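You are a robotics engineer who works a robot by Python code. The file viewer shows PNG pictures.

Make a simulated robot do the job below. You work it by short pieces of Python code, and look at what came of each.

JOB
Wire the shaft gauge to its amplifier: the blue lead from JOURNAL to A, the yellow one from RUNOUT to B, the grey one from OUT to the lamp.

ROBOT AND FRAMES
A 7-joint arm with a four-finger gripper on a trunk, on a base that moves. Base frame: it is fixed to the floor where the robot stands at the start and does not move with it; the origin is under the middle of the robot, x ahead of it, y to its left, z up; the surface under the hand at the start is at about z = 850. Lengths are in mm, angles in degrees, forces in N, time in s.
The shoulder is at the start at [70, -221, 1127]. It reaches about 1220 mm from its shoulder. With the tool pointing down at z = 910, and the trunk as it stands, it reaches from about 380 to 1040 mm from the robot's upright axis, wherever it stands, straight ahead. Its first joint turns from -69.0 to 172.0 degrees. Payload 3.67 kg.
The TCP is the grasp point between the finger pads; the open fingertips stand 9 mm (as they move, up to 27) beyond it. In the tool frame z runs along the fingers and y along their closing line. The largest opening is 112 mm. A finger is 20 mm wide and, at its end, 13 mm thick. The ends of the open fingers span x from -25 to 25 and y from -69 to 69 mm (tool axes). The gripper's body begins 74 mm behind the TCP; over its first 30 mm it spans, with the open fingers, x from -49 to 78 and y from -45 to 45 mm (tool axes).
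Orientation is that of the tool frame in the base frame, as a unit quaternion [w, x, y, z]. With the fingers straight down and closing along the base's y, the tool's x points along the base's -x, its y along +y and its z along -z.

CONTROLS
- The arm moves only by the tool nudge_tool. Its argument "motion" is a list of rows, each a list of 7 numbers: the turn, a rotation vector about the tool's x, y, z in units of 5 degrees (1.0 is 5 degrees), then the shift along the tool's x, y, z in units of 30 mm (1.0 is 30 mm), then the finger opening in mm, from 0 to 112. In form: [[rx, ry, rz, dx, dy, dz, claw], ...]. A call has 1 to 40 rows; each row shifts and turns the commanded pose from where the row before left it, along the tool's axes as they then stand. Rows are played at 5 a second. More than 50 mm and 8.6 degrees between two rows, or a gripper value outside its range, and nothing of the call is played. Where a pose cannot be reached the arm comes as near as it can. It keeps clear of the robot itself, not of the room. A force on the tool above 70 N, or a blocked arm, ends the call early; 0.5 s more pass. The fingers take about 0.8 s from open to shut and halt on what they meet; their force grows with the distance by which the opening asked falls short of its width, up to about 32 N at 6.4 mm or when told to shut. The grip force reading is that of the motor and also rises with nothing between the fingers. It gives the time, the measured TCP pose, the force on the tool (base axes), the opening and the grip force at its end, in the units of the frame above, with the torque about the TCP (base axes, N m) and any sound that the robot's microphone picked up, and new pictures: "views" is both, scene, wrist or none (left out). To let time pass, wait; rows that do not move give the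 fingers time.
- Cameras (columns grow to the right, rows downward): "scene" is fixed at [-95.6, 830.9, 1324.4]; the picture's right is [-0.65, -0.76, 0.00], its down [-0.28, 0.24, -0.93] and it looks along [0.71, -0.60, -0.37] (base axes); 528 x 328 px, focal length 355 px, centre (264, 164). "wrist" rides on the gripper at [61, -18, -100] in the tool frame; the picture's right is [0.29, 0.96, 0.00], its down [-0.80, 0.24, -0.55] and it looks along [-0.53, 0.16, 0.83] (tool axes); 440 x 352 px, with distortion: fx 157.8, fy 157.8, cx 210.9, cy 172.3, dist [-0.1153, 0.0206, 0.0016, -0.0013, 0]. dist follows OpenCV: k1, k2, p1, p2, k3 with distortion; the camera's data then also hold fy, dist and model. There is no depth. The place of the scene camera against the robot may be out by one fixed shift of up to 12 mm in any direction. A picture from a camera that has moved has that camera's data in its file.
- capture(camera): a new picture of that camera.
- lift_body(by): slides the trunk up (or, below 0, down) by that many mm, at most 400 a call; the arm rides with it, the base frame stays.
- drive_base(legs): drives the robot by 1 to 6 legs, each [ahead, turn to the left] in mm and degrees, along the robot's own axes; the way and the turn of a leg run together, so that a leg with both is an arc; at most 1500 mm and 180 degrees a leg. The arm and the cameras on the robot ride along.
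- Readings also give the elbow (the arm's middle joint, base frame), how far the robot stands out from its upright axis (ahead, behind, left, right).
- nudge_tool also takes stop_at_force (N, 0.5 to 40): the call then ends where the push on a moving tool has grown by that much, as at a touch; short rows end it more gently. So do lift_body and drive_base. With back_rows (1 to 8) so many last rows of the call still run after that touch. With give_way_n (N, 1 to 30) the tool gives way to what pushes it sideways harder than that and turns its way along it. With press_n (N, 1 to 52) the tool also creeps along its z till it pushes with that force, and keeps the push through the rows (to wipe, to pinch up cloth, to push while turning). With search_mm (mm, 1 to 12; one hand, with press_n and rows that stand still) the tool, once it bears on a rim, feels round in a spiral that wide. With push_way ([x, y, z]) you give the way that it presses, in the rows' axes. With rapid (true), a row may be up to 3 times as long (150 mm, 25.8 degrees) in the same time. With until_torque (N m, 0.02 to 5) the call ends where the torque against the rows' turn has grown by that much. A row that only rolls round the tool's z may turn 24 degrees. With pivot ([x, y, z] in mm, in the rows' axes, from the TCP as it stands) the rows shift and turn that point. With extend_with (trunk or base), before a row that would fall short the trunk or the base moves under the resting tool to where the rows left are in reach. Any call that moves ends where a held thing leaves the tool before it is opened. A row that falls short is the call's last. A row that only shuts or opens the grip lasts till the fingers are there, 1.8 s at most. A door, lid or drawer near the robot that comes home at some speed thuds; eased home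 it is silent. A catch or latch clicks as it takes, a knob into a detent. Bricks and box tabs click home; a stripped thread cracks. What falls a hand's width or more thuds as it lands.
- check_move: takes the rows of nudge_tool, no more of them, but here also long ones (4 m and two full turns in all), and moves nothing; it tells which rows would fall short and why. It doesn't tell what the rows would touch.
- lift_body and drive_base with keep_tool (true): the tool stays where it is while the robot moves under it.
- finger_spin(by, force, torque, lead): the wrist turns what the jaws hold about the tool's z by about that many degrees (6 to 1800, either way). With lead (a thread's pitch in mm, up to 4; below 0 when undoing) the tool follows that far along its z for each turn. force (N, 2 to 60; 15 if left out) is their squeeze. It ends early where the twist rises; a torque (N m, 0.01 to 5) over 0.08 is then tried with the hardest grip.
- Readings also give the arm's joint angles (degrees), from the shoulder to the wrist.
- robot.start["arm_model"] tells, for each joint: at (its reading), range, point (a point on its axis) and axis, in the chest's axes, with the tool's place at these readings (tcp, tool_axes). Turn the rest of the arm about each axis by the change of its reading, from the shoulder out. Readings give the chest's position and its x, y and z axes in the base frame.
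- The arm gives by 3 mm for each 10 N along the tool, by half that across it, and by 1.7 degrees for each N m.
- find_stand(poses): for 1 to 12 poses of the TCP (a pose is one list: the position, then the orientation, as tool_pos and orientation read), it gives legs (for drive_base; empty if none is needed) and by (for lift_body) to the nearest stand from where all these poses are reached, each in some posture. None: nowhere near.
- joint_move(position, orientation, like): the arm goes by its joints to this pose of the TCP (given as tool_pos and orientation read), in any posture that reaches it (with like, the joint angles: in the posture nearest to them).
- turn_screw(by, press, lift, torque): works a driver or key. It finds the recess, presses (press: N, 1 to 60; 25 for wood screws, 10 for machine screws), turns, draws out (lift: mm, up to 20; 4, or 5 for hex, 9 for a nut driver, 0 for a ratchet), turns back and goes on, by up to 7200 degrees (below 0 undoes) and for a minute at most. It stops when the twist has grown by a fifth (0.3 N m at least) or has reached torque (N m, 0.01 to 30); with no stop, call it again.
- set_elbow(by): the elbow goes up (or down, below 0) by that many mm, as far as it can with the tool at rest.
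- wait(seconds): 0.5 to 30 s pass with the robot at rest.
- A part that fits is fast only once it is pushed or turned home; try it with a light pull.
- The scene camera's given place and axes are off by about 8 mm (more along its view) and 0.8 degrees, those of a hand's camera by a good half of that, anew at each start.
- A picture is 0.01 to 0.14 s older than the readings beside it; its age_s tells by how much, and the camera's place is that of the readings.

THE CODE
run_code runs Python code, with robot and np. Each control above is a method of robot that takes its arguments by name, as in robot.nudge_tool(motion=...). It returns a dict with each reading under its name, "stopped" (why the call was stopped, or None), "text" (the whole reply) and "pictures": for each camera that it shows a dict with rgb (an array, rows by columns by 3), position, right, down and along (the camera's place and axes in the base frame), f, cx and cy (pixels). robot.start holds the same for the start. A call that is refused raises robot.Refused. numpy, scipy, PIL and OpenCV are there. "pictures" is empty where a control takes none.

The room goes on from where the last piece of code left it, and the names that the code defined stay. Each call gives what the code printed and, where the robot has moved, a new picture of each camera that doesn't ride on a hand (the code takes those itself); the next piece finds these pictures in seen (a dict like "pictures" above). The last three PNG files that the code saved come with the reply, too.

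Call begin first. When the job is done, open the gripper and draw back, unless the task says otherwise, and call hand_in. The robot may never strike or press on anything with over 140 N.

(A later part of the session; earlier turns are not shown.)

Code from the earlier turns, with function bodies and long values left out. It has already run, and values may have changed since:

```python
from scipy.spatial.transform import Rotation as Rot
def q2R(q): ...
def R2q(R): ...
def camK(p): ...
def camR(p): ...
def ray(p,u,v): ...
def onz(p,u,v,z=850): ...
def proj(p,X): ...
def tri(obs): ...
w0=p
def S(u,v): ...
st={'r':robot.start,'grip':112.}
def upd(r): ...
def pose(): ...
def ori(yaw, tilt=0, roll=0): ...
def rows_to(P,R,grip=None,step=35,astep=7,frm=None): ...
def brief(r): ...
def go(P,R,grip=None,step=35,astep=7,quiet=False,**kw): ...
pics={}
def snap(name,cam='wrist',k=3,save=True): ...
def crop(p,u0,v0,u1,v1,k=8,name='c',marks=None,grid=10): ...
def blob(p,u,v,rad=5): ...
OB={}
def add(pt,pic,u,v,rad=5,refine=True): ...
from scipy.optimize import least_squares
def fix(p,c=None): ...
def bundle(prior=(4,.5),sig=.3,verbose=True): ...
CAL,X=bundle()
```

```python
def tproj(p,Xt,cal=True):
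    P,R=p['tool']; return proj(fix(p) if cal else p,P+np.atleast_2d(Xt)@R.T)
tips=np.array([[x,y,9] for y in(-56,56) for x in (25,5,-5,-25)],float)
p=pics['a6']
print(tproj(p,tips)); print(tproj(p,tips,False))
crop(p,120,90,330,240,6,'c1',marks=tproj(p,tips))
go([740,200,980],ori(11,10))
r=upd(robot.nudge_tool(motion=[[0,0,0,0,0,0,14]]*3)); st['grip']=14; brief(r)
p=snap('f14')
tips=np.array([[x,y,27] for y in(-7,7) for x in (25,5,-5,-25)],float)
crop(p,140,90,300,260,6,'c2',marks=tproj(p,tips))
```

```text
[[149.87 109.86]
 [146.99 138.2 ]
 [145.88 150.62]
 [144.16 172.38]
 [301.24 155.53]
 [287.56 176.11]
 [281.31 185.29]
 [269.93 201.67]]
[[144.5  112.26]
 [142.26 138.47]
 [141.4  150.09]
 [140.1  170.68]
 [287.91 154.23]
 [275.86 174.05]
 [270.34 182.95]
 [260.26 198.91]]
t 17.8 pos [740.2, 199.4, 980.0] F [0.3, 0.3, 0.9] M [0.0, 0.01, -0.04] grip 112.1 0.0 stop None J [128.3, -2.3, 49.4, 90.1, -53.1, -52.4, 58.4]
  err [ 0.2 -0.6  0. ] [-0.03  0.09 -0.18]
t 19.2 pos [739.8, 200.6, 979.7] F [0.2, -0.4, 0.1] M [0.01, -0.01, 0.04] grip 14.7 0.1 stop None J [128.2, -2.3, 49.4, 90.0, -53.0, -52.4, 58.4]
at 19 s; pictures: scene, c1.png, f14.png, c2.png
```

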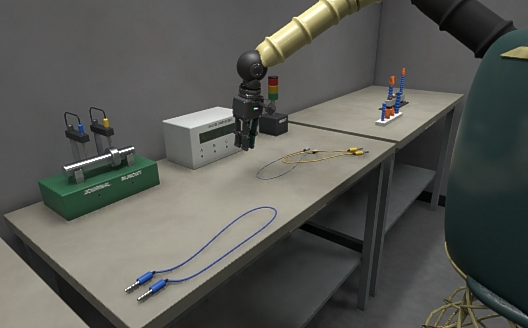

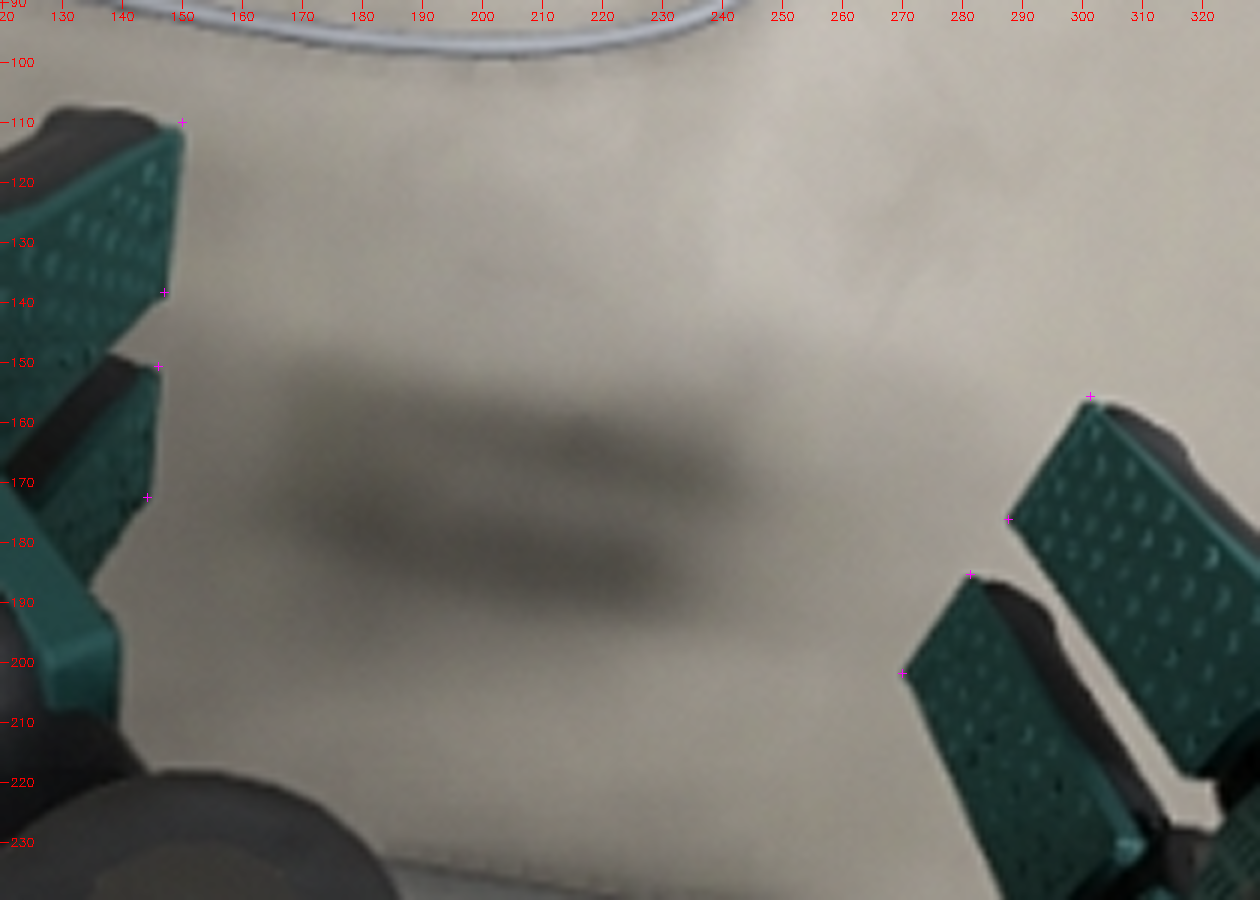

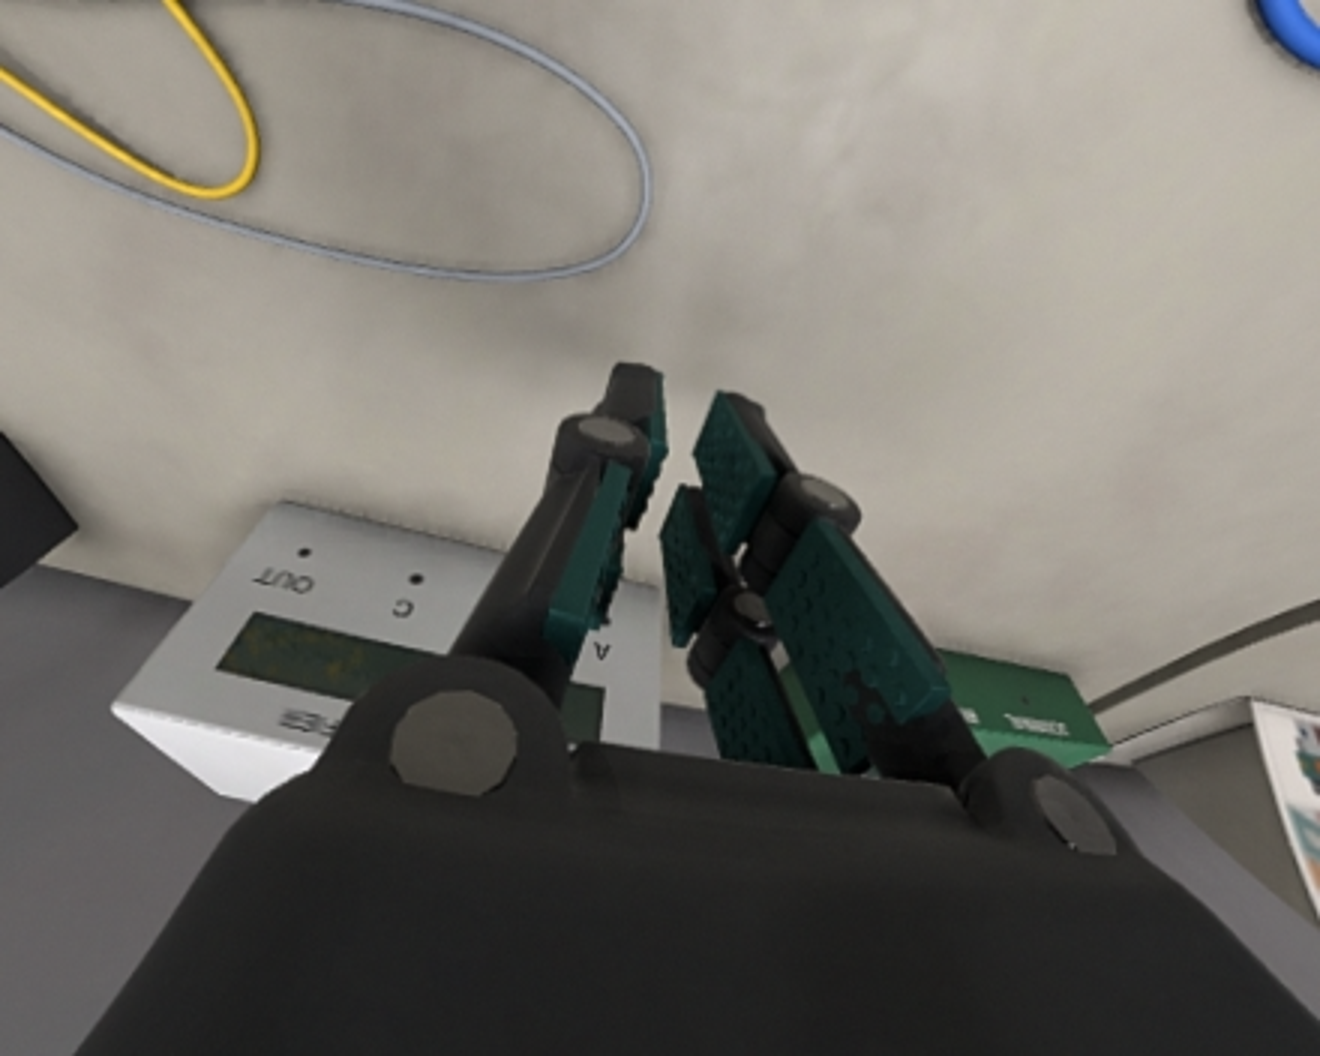

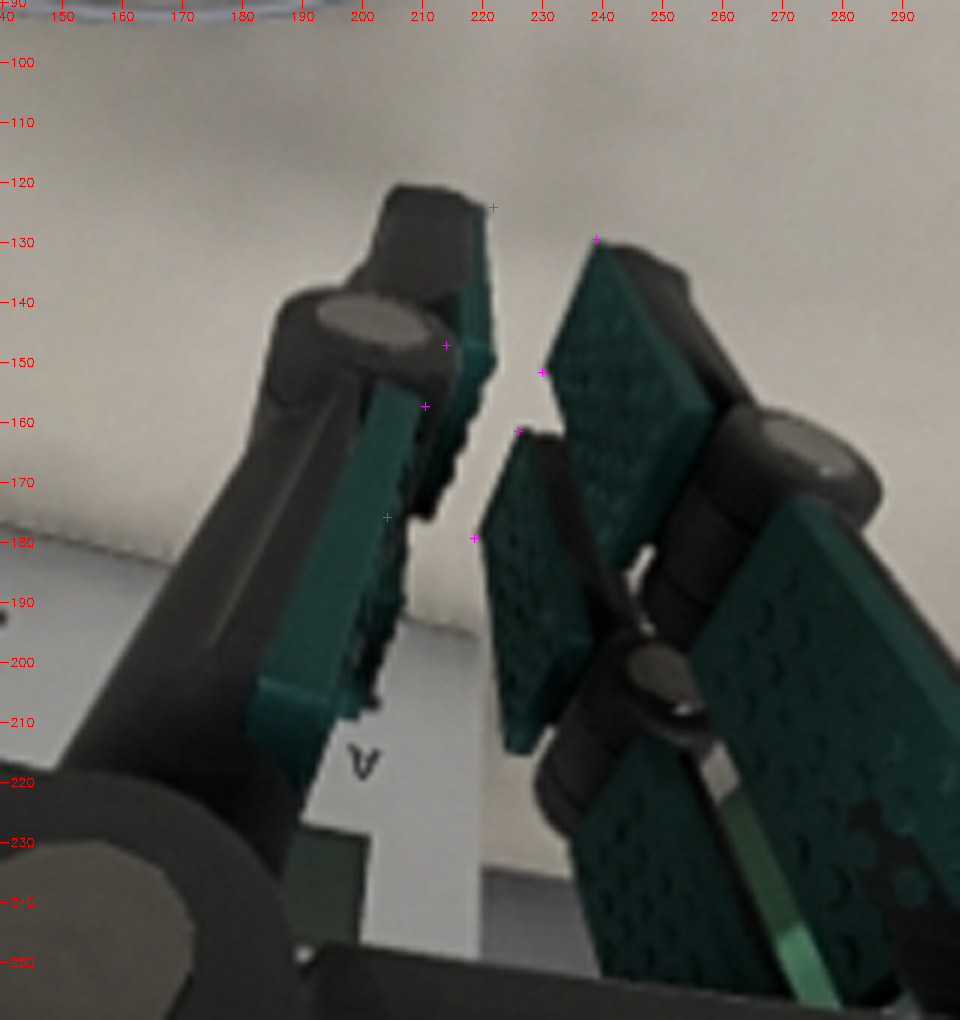

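```python
def PQ(P,R): return [float(x) for x in list(P)+list(R2q(R))]
need=[PQ([815,590,912],ori(11,10)),PQ([835,480,912],ori(11,10)),PQ([890,250,912],ori(11,10)),PQ([930,65,912],ori(11,10)),PQ([1010,-240,912],ori(0,10)),PQ([445,630,880],ori(100,10)),PQ([620,-210,880],ori(-112,10)),PQ([780,-110,880],ori(-100,10))]
for n in need:
    print(n[:3],robot.find_stand(poses=[n])['text'])
print(robot.find_stand(poses=need)['text'])
```

```text
[815.0, 590.0, 912.0] legs: [[0.0, 56.3], [270.4, 0.0], [0.0, -56.3]]
by: 0.0
[835.0, 480.0, 912.0] legs: [[0.0, 45.0], [212.1, 0.0], [0.0, -45.0]]
by: 0.0
[890.0, 250.0, 912.0] legs: [[0.0, 45.0], [106.1, 0.0], [0.0, -45.0]]
by: 0.0
[930.0, 65.0, 912.0] legs: [[75.0, 0.0]]
by: 0.0
[1010.0, -240.0, 912.0] legs: [[150.0, 0.0]]
by: 0.0
[445.0, 630.0, 880.0] legs: [[0.0, -90.0], [-150.0, 0.0], [0.0, 90.0]]
by: 0.0
[620.0, -210.0, 880.0] legs: []
by: 0.0
[780.0, -110.0, 880.0] legs: []
by: 0.0
legs: [[0.0, 45.0], [212.1, 0.0], [0.0, -30.0]]
by: 0.0
at 19 s; pictures: scene
```

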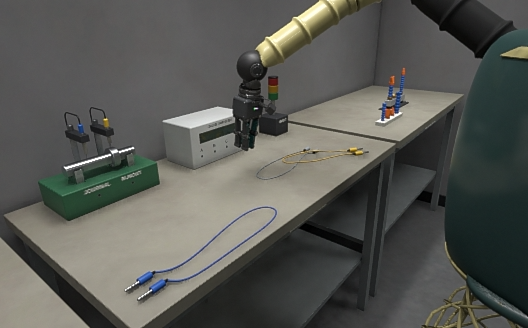

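```python
go([560,0,1200],ori(11,0),grip=112)
go([500,0,1230],ori(-30,-10))
snap('fl')
```

```text
t 21.7 pos [560.2, -2.2, 1199.9] F [0.7, 0.6, -0.2] M [0.0, 0.0, -0.02] grip 112.4 0.1 stop None J [150.5, 24.2, 55.4, 113.6, -40.1, -72.0, 52.5]
  err [ 0.2 -2.2 -0.1] [ 0.16 -0.45  0.14]
t 23.5 pos [499.9, 0.7, 1230.8] F [0.2, 0.5, 0.1] M [0.0, -0.04, -0.01] grip 112.4 0.0 stop None J [159.0, 22.9, 49.3, 115.1, -21.9, -71.9, 84.3]
  err [-0.1  0.7  0.8] [-0.13  0.25 -0.12]
at 24 s; pictures: scene, fl.png
```

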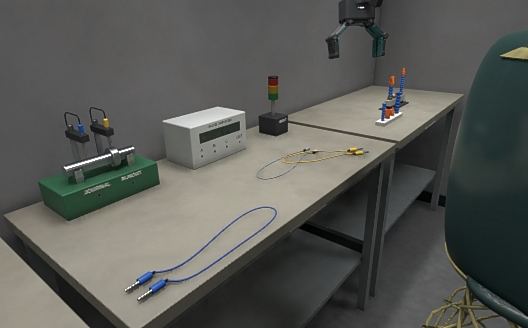

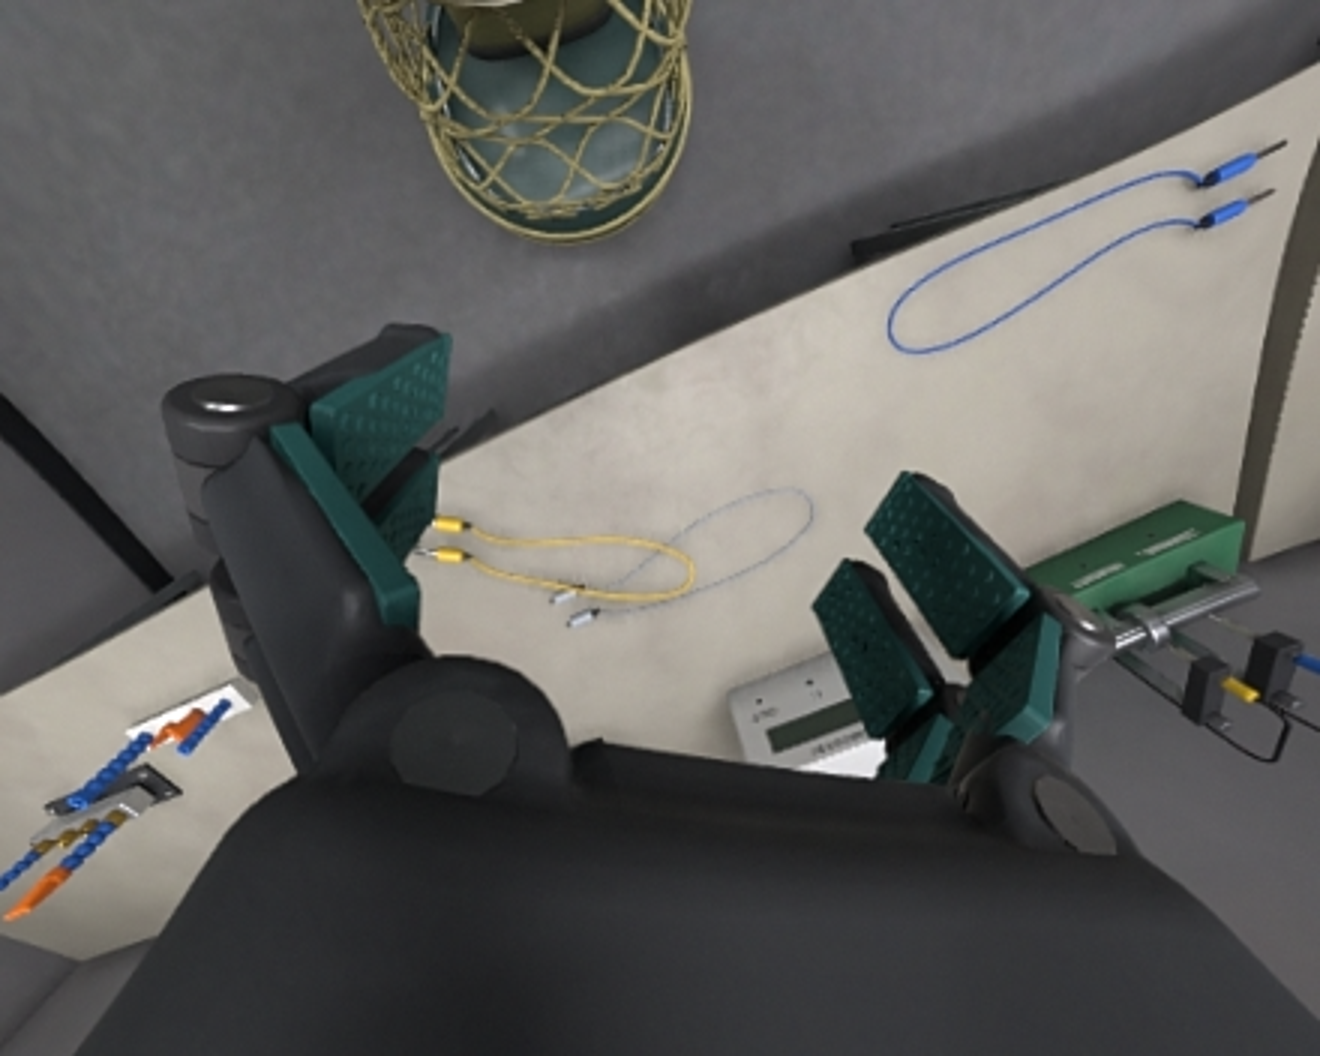

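```python
p=fix(pics['fl'])
for uv in [(440,463),(860,265),(1300,72),(100,650)]: print(onz(p,*S(*uv),850))
r=upd(robot.drive_base(legs=[[0,74],[270,0],[0,-60]])); print(r['text'])
```

```text
[ 556.18 -212.02  850.  ]
[465.47 246.11 850.  ]
[387.8 671.5 850. ]
[ 675.41 -797.01  850.  ]
time: 31.4
tool_pos: [558.3, 381.1, 1229.3]
orientation: [-0.089, 0.142, 0.986, 0.01]
ft_force: [0.7, 0.3, 0.2]
moment: [-0.04, -0.01, 0.0]
grip_width: 112.4
grip_force: 0.1
joint angles: [158.6, 23.2, 49.7, 115.1, -22.2, -72.1, 84.6]
elbow: [432.2, -62.4, 1574.2]
trunk travel left (down, up): [-575.0, 265.0]
robot x, y, heading: [74.8, 260.9, 13.7]
stands out: [600.0, 280.0, 300.0, 491.0]
chest position: [75.9, 263.3, 1127.0]
chest axes: [[0.972, 0.2349, -0.0002], [-0.2349, 0.972, -0.0001], [0.0002, 0.0002, 1.0]]
at 31 s; pictures: scene
```

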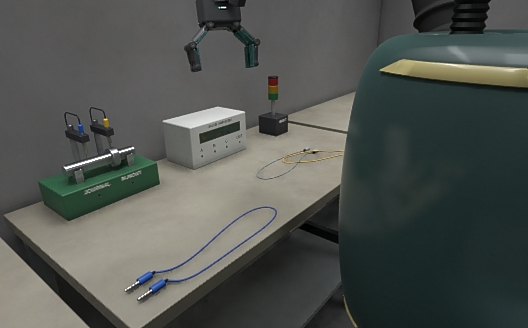

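```python
def settle(): 
    return upd(robot.wait(seconds=0.5))
def look(name,P,R,save=True,**kw):
    go(P,R,**kw); settle(); return snap(name,save=save)
look('g1',[720,520,1020],ori(11,15))
look('g2',[770,560,935],ori(-15,20))
look('g3',[785,500,935],ori(35,20))
```

```text
t 33.7 pos [722.0, 520.4, 1022.0] F [0.3, -0.1, -0.6] M [0.02, 0.02, -0.01] grip 112.4 0.1 stop None J [142.1, 2.4, 42.2, 106.7, -53.8, -44.3, 74.2]
  err [2.  0.4 2. ] [0.17 0.01 0.02]
t 35.5 pos [770.0, 559.1, 934.7] F [0.1, -0.2, 1.1] M [-0.02, 0.03, 0.04] grip 112.4 0.0 stop None J [137.0, -12.6, 33.0, 96.7, -50.4, -42.1, 99.2]
  err [ 0.  -0.9 -0.3] [-0.29  0.28 -0.35]
t 38.1 pos [788.2, 498.7, 932.4] F [-0.7, -0.2, 0.3] M [0.02, 0.04, -0.01] grip 112.4 0.0 stop None J [132.9, 6.9, 37.3, 106.1, -68.3, -31.5, 55.4]
  err [ 3.2 -1.3 -2.6] [0.07 0.33 0.26]
at 39 s; pictures: scene, g1.png, g2.png, g3.png
```

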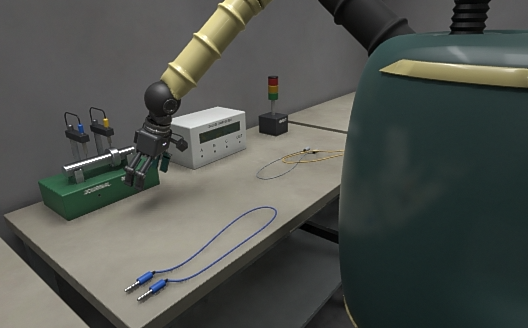

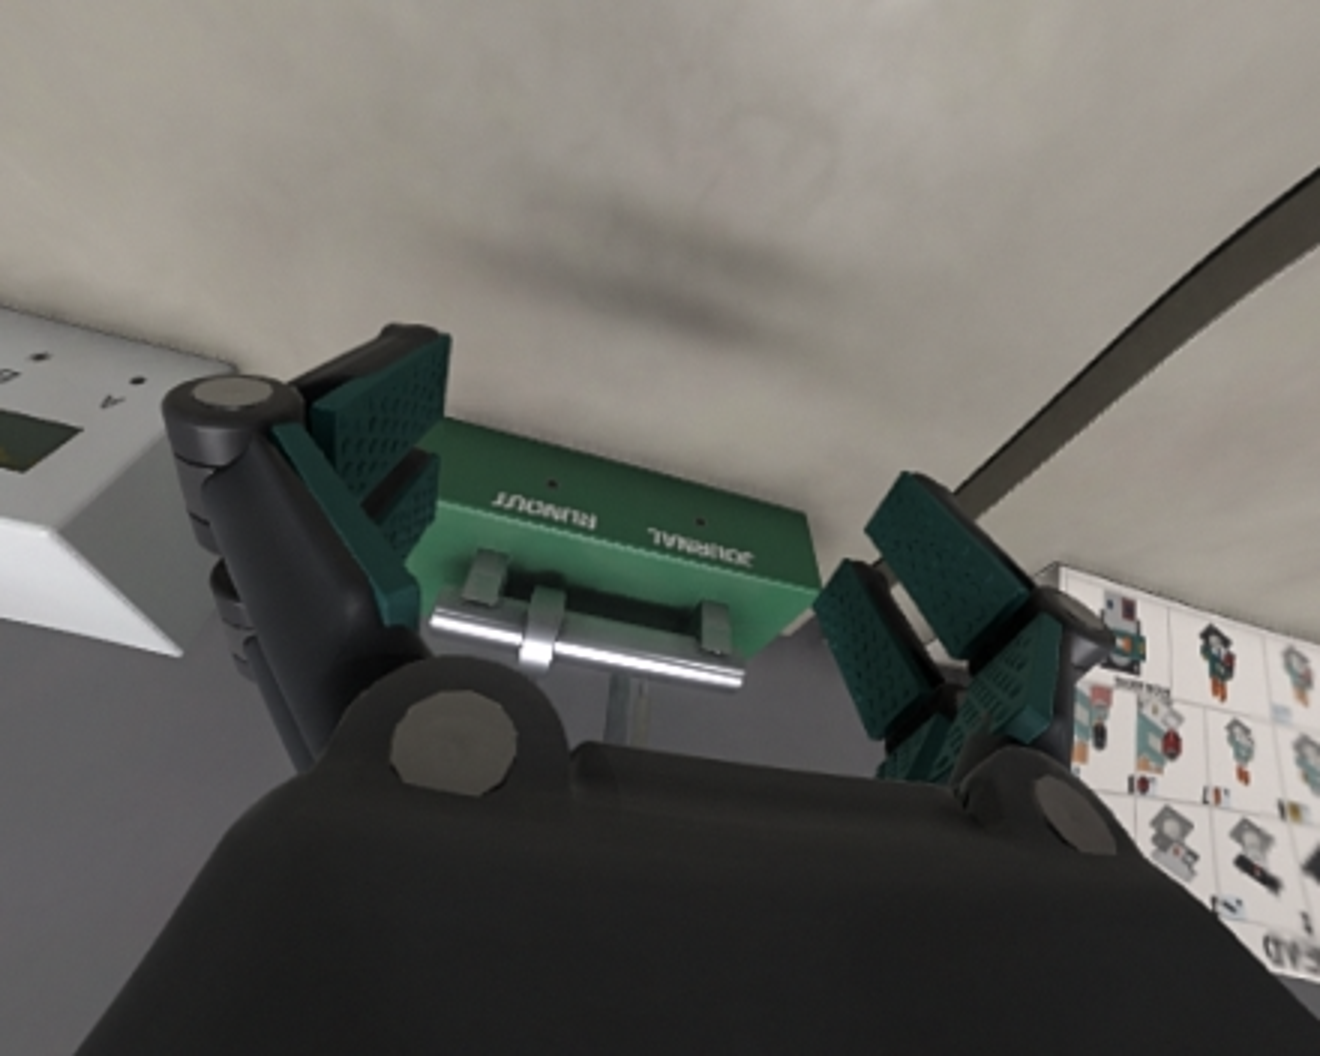

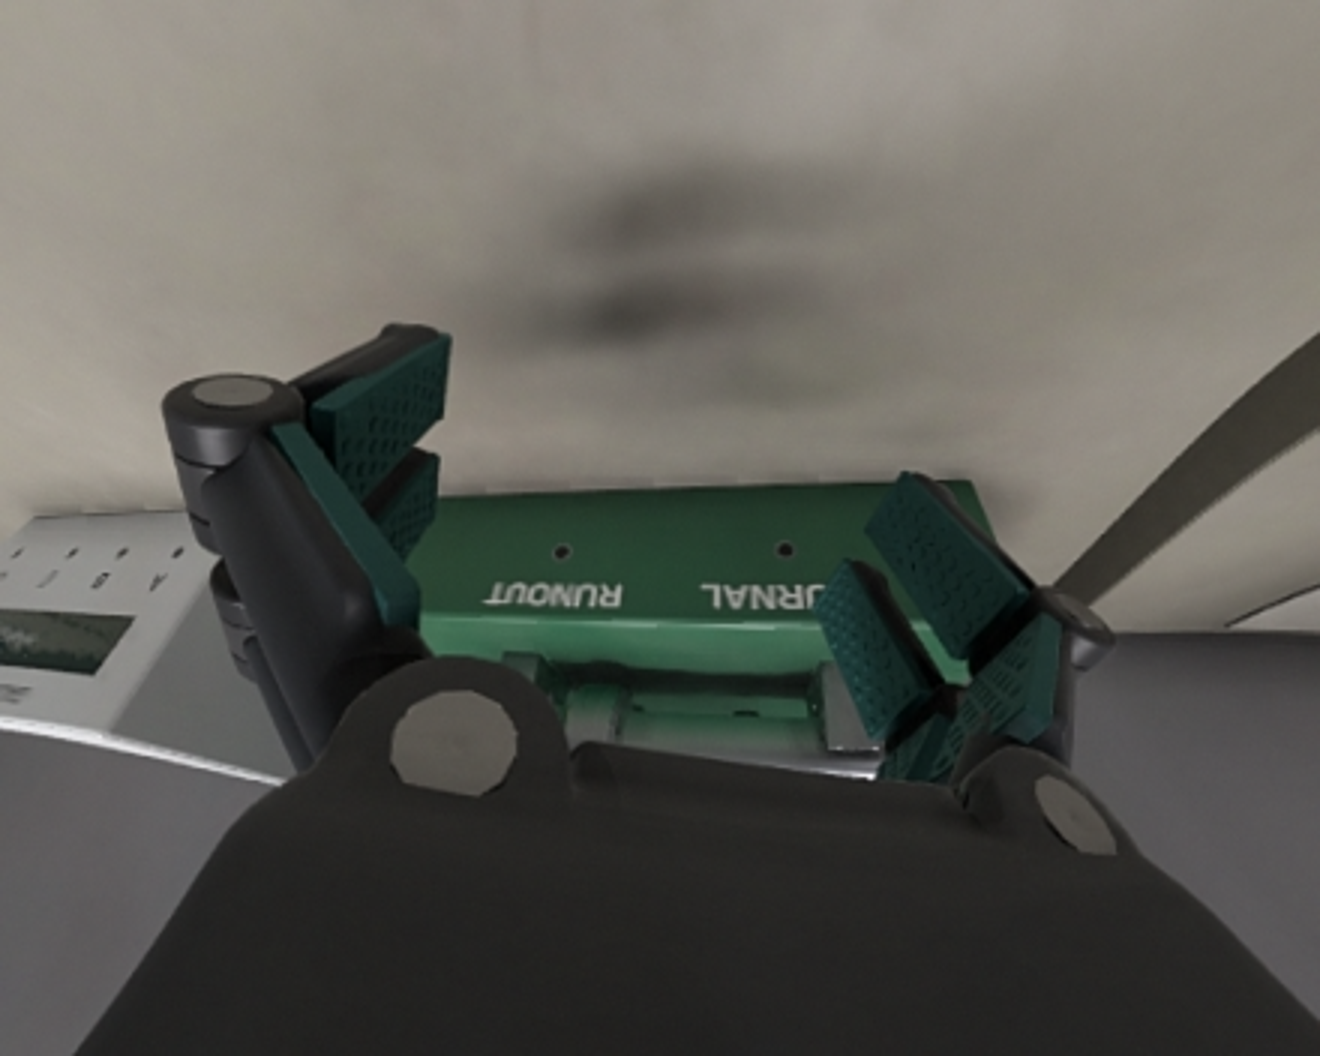

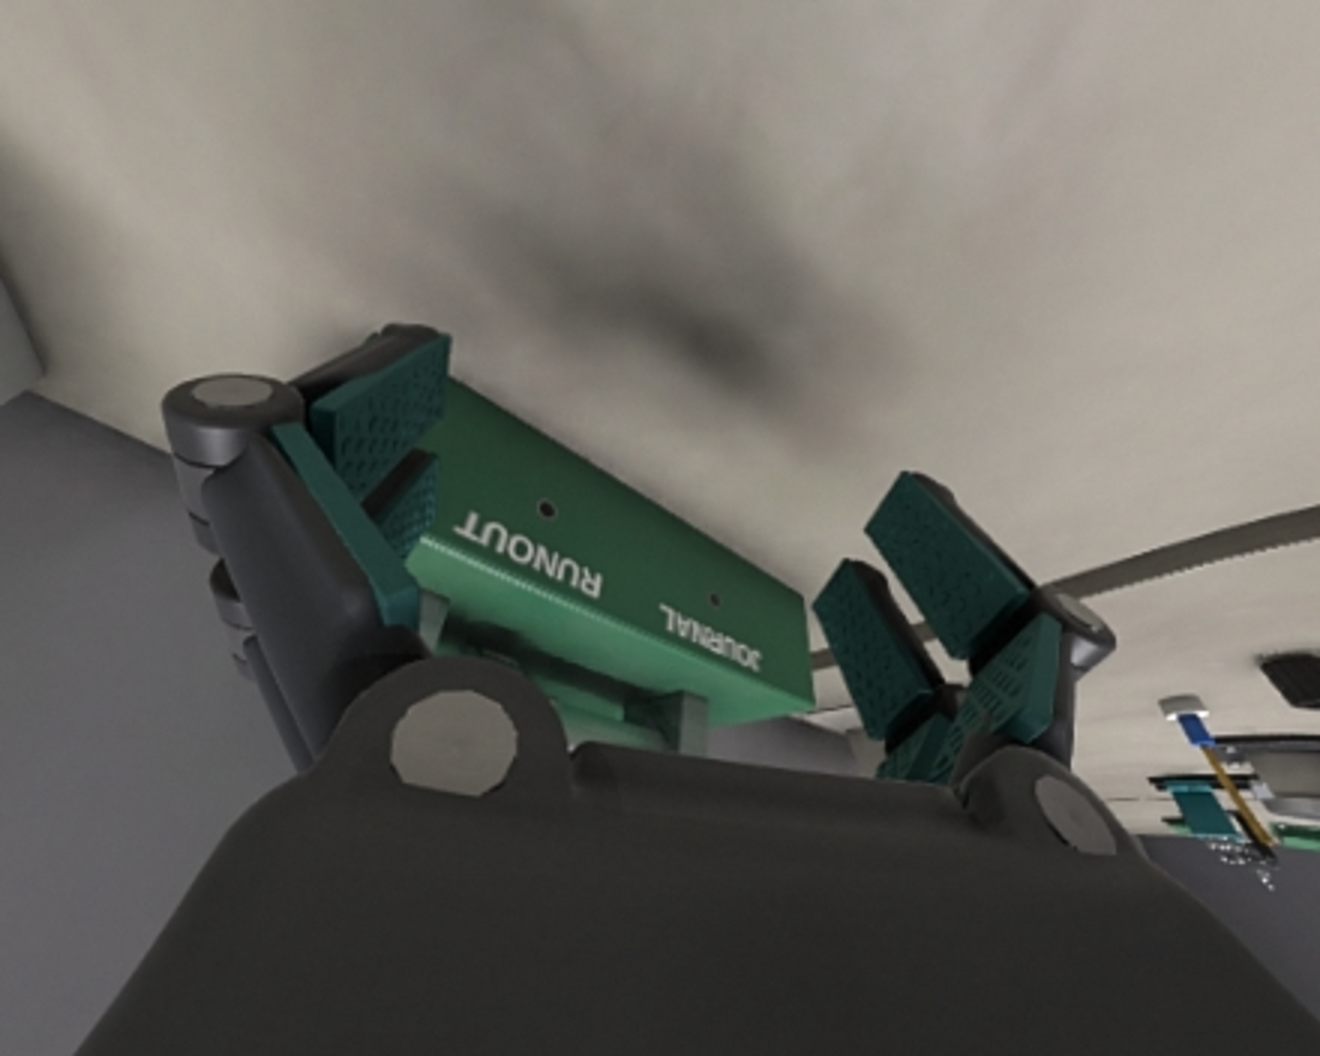

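```python
def blobg(p,u,v,rad=4):
    q=dict(p); q['rgb']=p['rgb'][:,:,1:2]; return blob(q,u,v,rad)
for pic,d in dict(g1=dict(J=(700,521),R=(552,484)),g2=dict(J=(785,550),R=(562,552)),g3=dict(J=(714,599),R=(546,509))).items():
    for k,uv in d.items():
        OB.setdefault(k,{})[pic]=blobg(pics[pic],*S(*uv),rad=3 if pic=='g1' else 4)
for k in 'JR': print(k,*tri([(fix(pics[n]),*uv) for n,uv in OB[k].items()]))
for k,uv in dict(A=(138,380),B=(39,356)).items(): print(k,proj(fix(pics['g1']),X[k]),blob(pics['g1'],*S(*uv),3))
for k,uv in dict(A=(178,552),B=(122,552)).items(): print(k,proj(fix(pics['g2']),X[k]),blob(pics['g2'],*S(*uv),3))
print('gauge corner',tri([(fix(pics['g1']),*S(806,514)),(fix(pics['g2']),*S(972,480)),(fix(pics['g3']),*S(803,596))]))
go([700,540,1000],ori(35,10))
print(robot.check_move(motion=rows_to([470,630,980],ori(100,0)))['text'])
look('b1',[470,630,980],ori(100,0))
```

```text
J [847.03 614.61 886.42] [array([-0.49, -0.31]), array([0.71, 0.33]), array([0.14, 0.06])]
R [865.91 516.31 886.34] [array([-0.71, -0.4 ]), array([0.62, 0.17]), array([0.44, 0.36])]
A [[ 42.36 125.41]] (np.float64(45.501106194690266), np.float64(126.49280973451326))
B [[  9.11 117.3 ]] (np.float64(12.781905543185283), np.float64(118.56170162896991))
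A [[ 56.74 184.1 ]] (np.float64(58.8602510460251), np.float64(183.8100418410042))
B [[ 38.47 184.07]] (np.float64(40.34098360655737), np.float64(183.8120218579235))
gauge corner (array([833.13, 703.81, 847.25]), [array([-0.28, -0.32]), array([0.65, 0.32]), array([-0.06,  0.05])])
t 39.9 pos [700.5, 541.7, 999.6] F [-0.4, -0.3, -0.1] M [0.0, 0.0, 0.02] grip 112.4 0.0 stop None J [136.1, 5.4, 47.3, 105.9, -54.1, -46.4, 51.1]
  err [ 0.5  1.7 -0.4] [ 0.06 -0.21 -0.17]
every row is in reach
t 42.3 pos [468.1, 626.6, 983.4] F [1.6, -0.9, 0.1] M [0.02, 0.03, 0.05] grip 112.4 0.2 stop None J [128.4, -3.3, 68.0, 110.5, -57.0, -58.4, 9.6]
  err [-1.9 -3.4  3.4] [ 0.25 -0.06  0.55]
at 43 s; pictures: scene, b1.png
```

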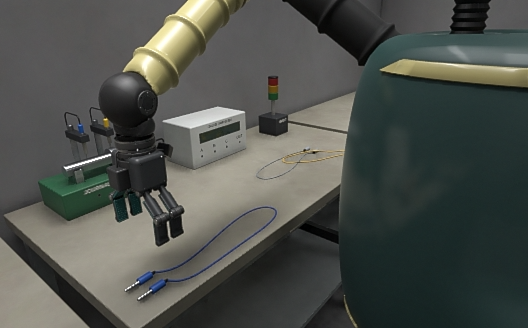

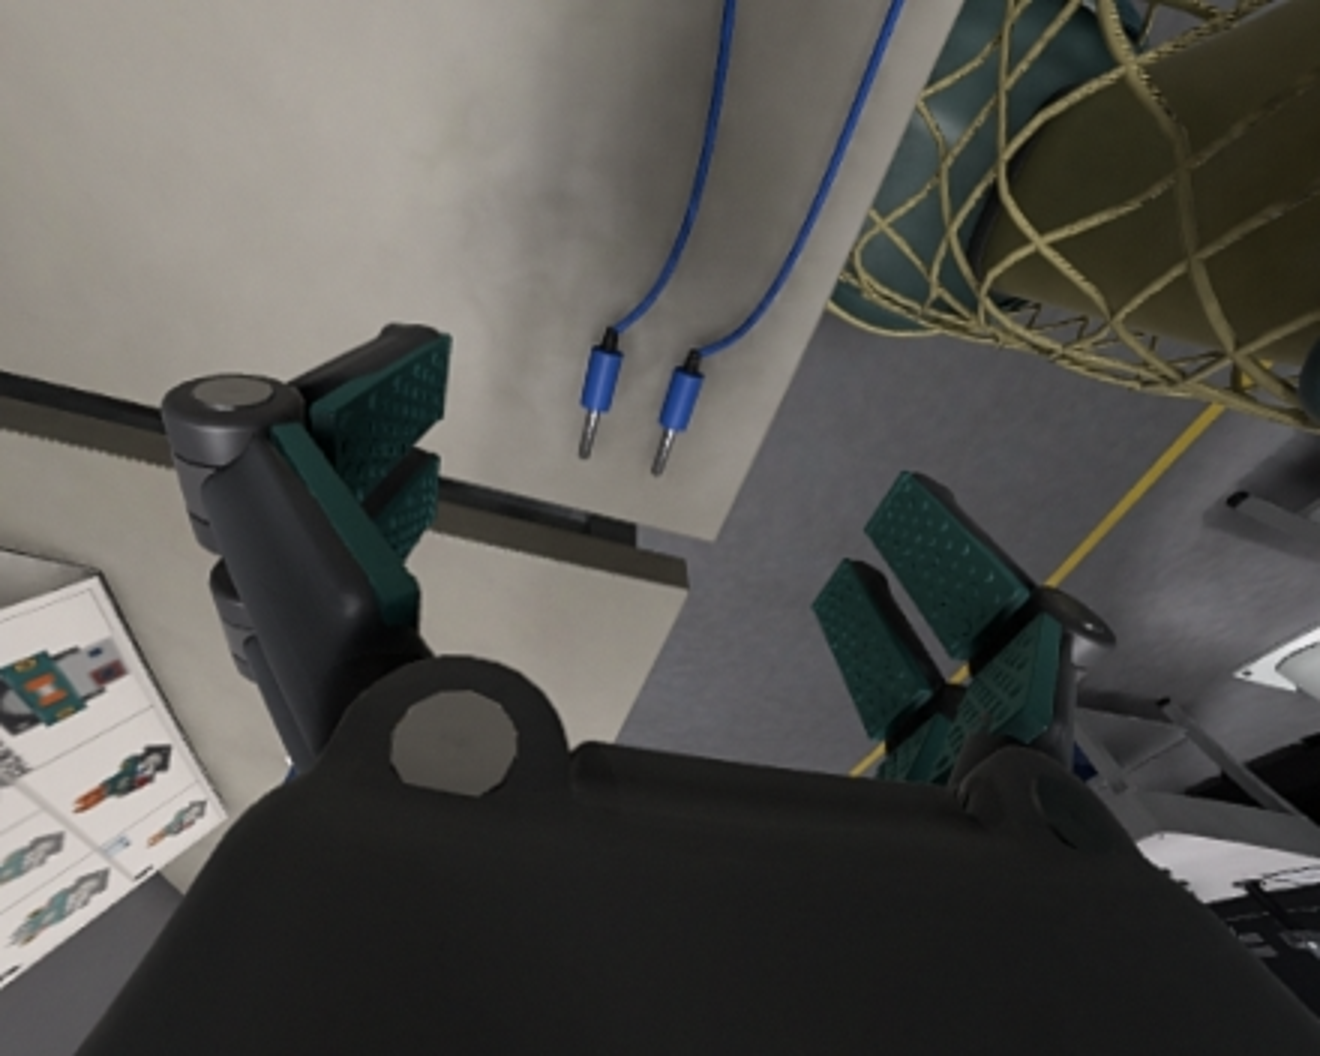

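```python
look('b2',[470,665,905],ori(100,0),save=False)
look('b3',[480,655,915],ori(30,-5),save=False)
for n in ['b2','b3']:
    c=proj(fix(pics[n]),[460,660,857])[0].astype(int); print(c)
    crop(pics[n],max(c[0]-60,0),max(c[1]-50,0),c[0]+60,c[1]+50,10,'c'+n)
```

```text
t 43.9 pos [469.2, 668.1, 903.9] F [0.3, 0.7, 0.3] M [0.02, -0.03, 0.01] grip 112.4 0.0 stop None J [123.3, -10.1, 63.4, 105.4, -59.8, -54.1, 11.0]
  err [-0.8  3.1 -1.1] [-0.28  0.38 -0.18]
t 46.9 pos [480.1, 654.9, 913.4] F [-0.2, 0.2, 0.2] M [-0.02, 0.0, 0.01] grip 112.4 0.2 stop None J [132.4, -13.5, 55.7, 104.5, -40.0, -47.9, 65.3]
  err [ 0.1 -0.1 -1.6] [0.12 0.13 0.04]
[230 142]
[236 135]
at 47 s; pictures: scene, cb2.png, cb3.png
```

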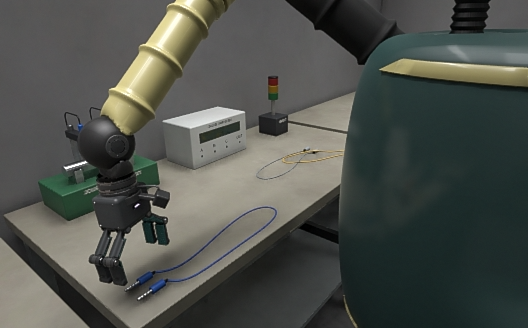

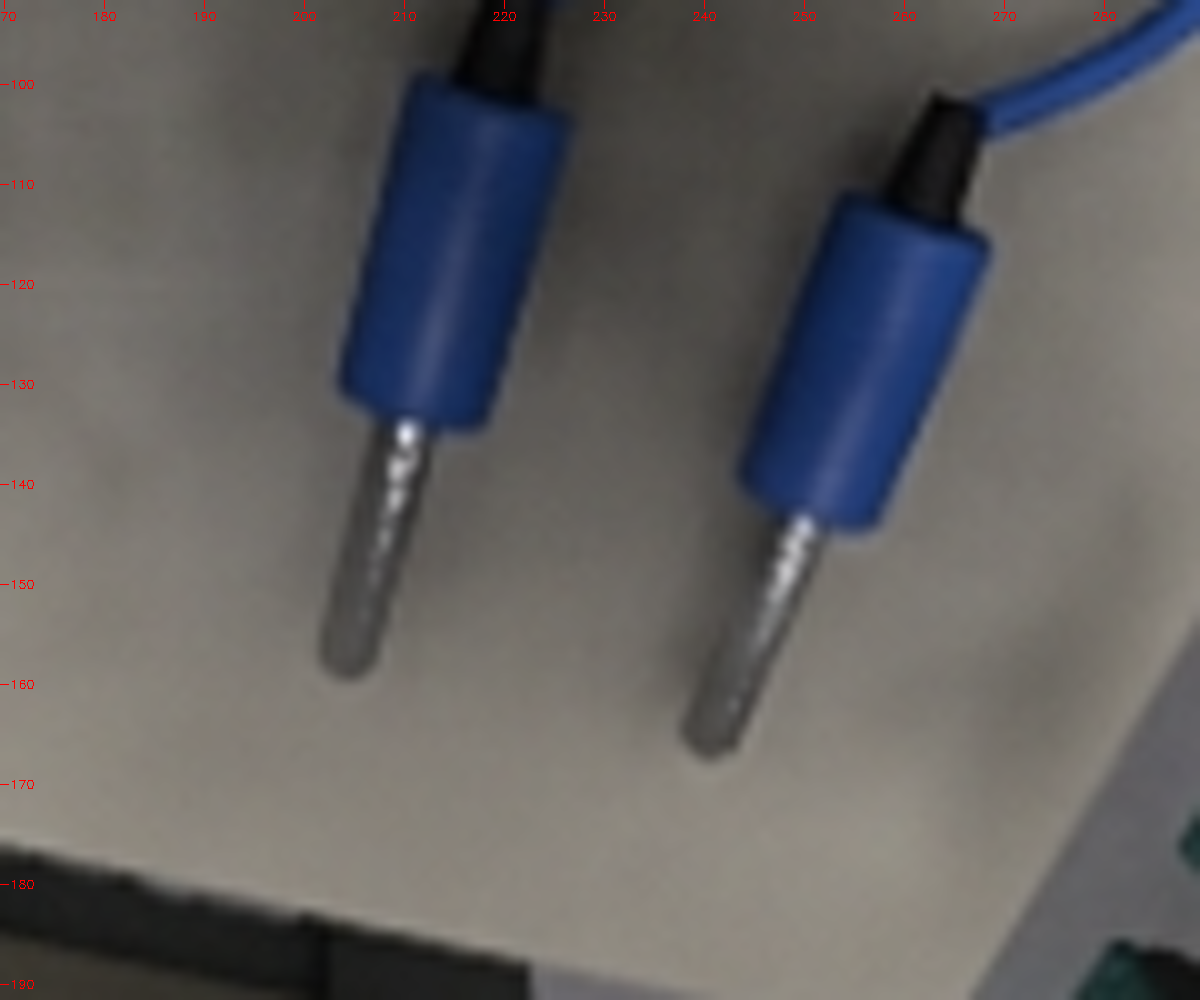

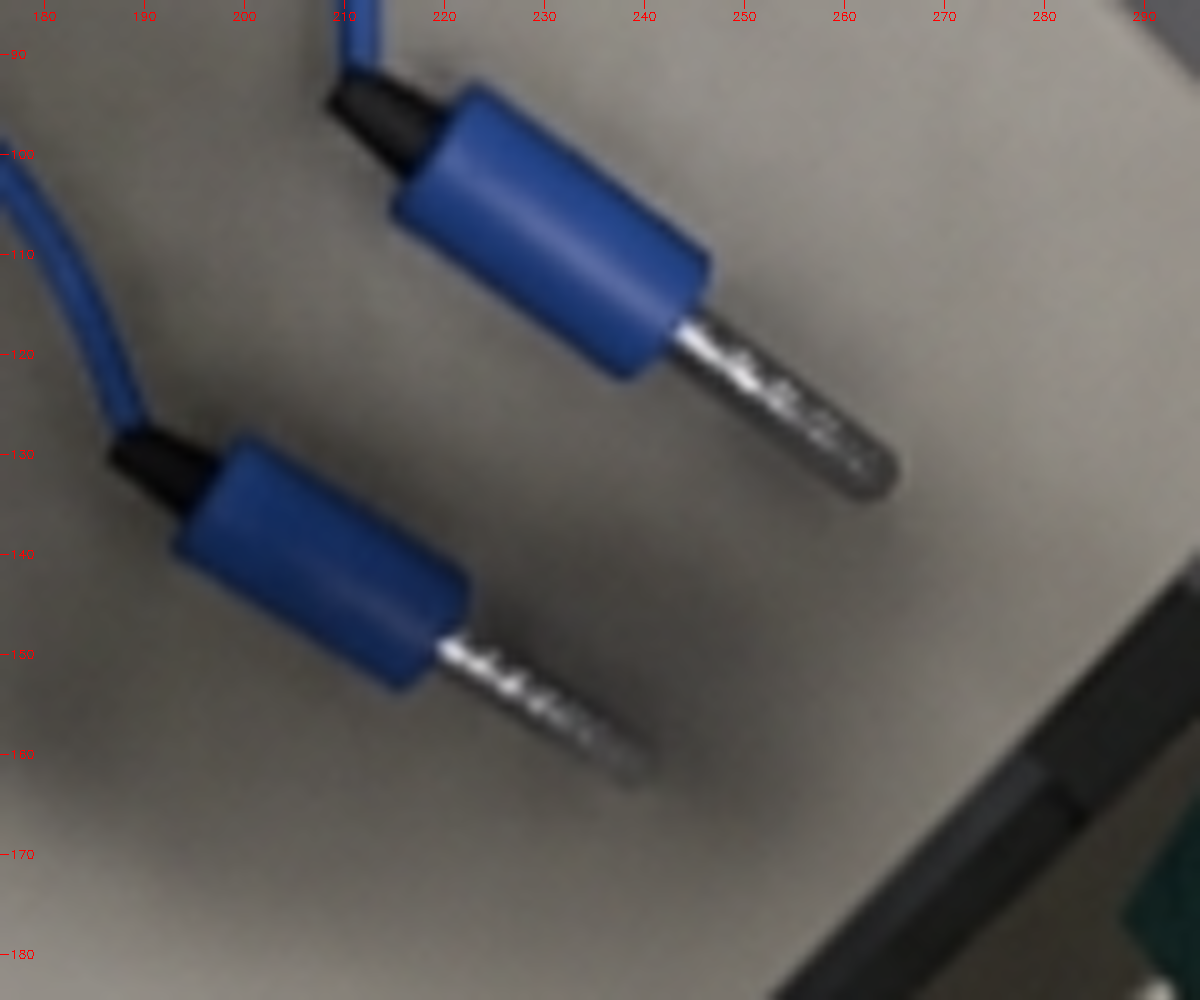

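```python
def C(u,v,u0,v0,k=10): return ((u+.5)/k-.5+u0,(v+.5)/k-.5+v0)
f2,f3,f1=fix(pics['b2']),fix(pics['b3']),fix(pics['b1'])
D={'in_tip':((347,654),(629,763),(585,452)),'in_front':((414,408),(436,638),(595,408)),'in_back':((493,98),(209,488),(605,348)),'out_tip':((710,731),(872,474),(657,470)),'out_front':((811,502),(667,322),(674,424)),'out_back':((916,219),(436,147),(689,370)),'out_boot':((962,103),(340,84),(696,351))}
B={}
for k,(a,b,c) in D.items():
    B[k],e=tri([(f2,*C(*a,170,92)),(f3,*C(*b,176,85)),(f1,*S(*c))]); print(k,B[k],e)
for s_ in ('in','out'):
    t,f,b=B[s_+'_tip'],B[s_+'_front'],B[s_+'_back']
    d=t-b; print(s_,np.linalg.norm(t-f),np.linalg.norm(f-b),np.degrees(np.arctan2(d[1],d[0])),np.degrees(np.arcsin(d[2]/np.linalg.norm(d))))
z=B['in_back'][2]
print('dia',np.linalg.norm(onz(f2,*C(378,232,170,92),z)-onz(f2,*C(531,271,170,92),z)),np.linalg.norm(onz(f2,*C(345,540,170,92),z)-onz(f2,*C(408,552,170,92),z)))
```

```text
in_tip [475.99 683.9  856.54] [array([ 0.61, -1.06]), array([0.21, 0.24]), array([-0.31,  0.48])]
in_front [481.46 658.82 856.86] [array([ 0.31, -0.3 ]), array([0.41, 0.46]), array([-0.  , -0.21])]
in_back [488.15 632.11 852.29] [array([-0.64, -0.8 ]), array([0.21, 0.41]), array([0.65, 0.24])]
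out_tip [437.66 676.75 854.45] [array([ 0.17, -0.56]), array([0.1 , 0.17]), array([-0.03,  0.28])]
out_front [443.7  649.59 856.89] [array([ 0.34, -0.63]), array([ 0.2 , -0.16]), array([-0.33,  0.34])]
out_back [449.49 623.38 853.62] [array([-0.14, -0.65]), array([0.06, 0.1 ]), array([0.16, 0.35])]
out_boot [452.12 613.4  855.87] [array([ 0.12, -0.22]), array([0.2 , 0.23]), array([ 0.05, -0.03])]
in 25.66970040664318 27.91861138137274 103.21457420137699 4.5728411657925845
out 27.931701549853752 27.03889154006062 102.49376581388951 0.8715755964400003
dia 14.281007646902312 6.380232551681527
at 47 s; pictures: none, as the robot has not moved
```

```python
def onplane(p,u,v,P0,n):
    o,d=ray(p,u,v); return o+d*((P0-o)@n)/(d@n)
def hv(a): return np.array([np.cos(np.radians(a)),np.sin(np.radians(a)),0])
d=X['A']-X['OUT']; print('amp heading',np.degrees(np.arctan2(d[1],d[0]))-90)
nA=hv(10.7)
for n,uv in [('a5',(812,746)),('a5',(845,472)),('a1',(764,670)),('a1',(761,481)),('a2',(86,748)),('a4',(192,776)),('f14',(112,708)),('f14',(283,502)),('a3',(805,482))]:
    print(n,onplane(fix(pics[n]),*S(*uv),X['A'],nA))
go([430,640,1000],ori(50,0))
print(robot.check_move(motion=rows_to([330,640,1120],ori(66,0)))['text'])
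go([330,640,1120],ori(66,0),grip=14); settle()
p=snap('side','scene',save=False)
c=proj(p,pose()[0])[0].astype(int);print(c)
P,R=pose()
mk=proj(p,P+np.array([[-25,0,27],[25,0,27],[-49,0,-74],[78,0,-74],[0,0,0],[-49,0,-104]])@R.T)
crop(p,max(c[0]-90,0),max(c[1]-150,0),c[0]+90,c[1]+40,6,'side',marks=mk)
```

```text
amp heading 10.705378163677409
a5 [906.64 292.16 996.13]
a5 [906.91 290.76 851.84]
a1 [906.82 291.21 994.75]
a1 [906.75 291.59 849.27]
a2 [955.29  34.71 995.58]
a4 [ 957.13   24.94 1004.92]
f14 [955.06  35.89 995.52]
f14 [954.52  38.75 853.69]
a3 [906.44 293.24 855.11]
t 48.4 pos [431.0, 637.6, 1001.2] F [-0.4, -0.3, -0.1] M [0.0, 0.06, -0.04] grip 112.4 0.0 stop None J [138.9, -8.5, 65.0, 111.0, -44.5, -51.5, 54.8]
  err [ 1.  -2.4  1.2] [0.1  0.05 0.05]
every row is in reach
t 49.8 pos [329.1, 640.6, 1119.6] F [-0.8, -0.1, 0.4] M [-0.01, -0.02, -0.04] grip 14.0 0.0 stop None J [143.9, -6.3, 79.7, 110.4, -39.4, -62.8, 46.0]
  err [-0.9  0.6 -0.4] [-0.19 -0.12  0.08]
[169 181]
at 50 s; pictures: scene, side.png
```

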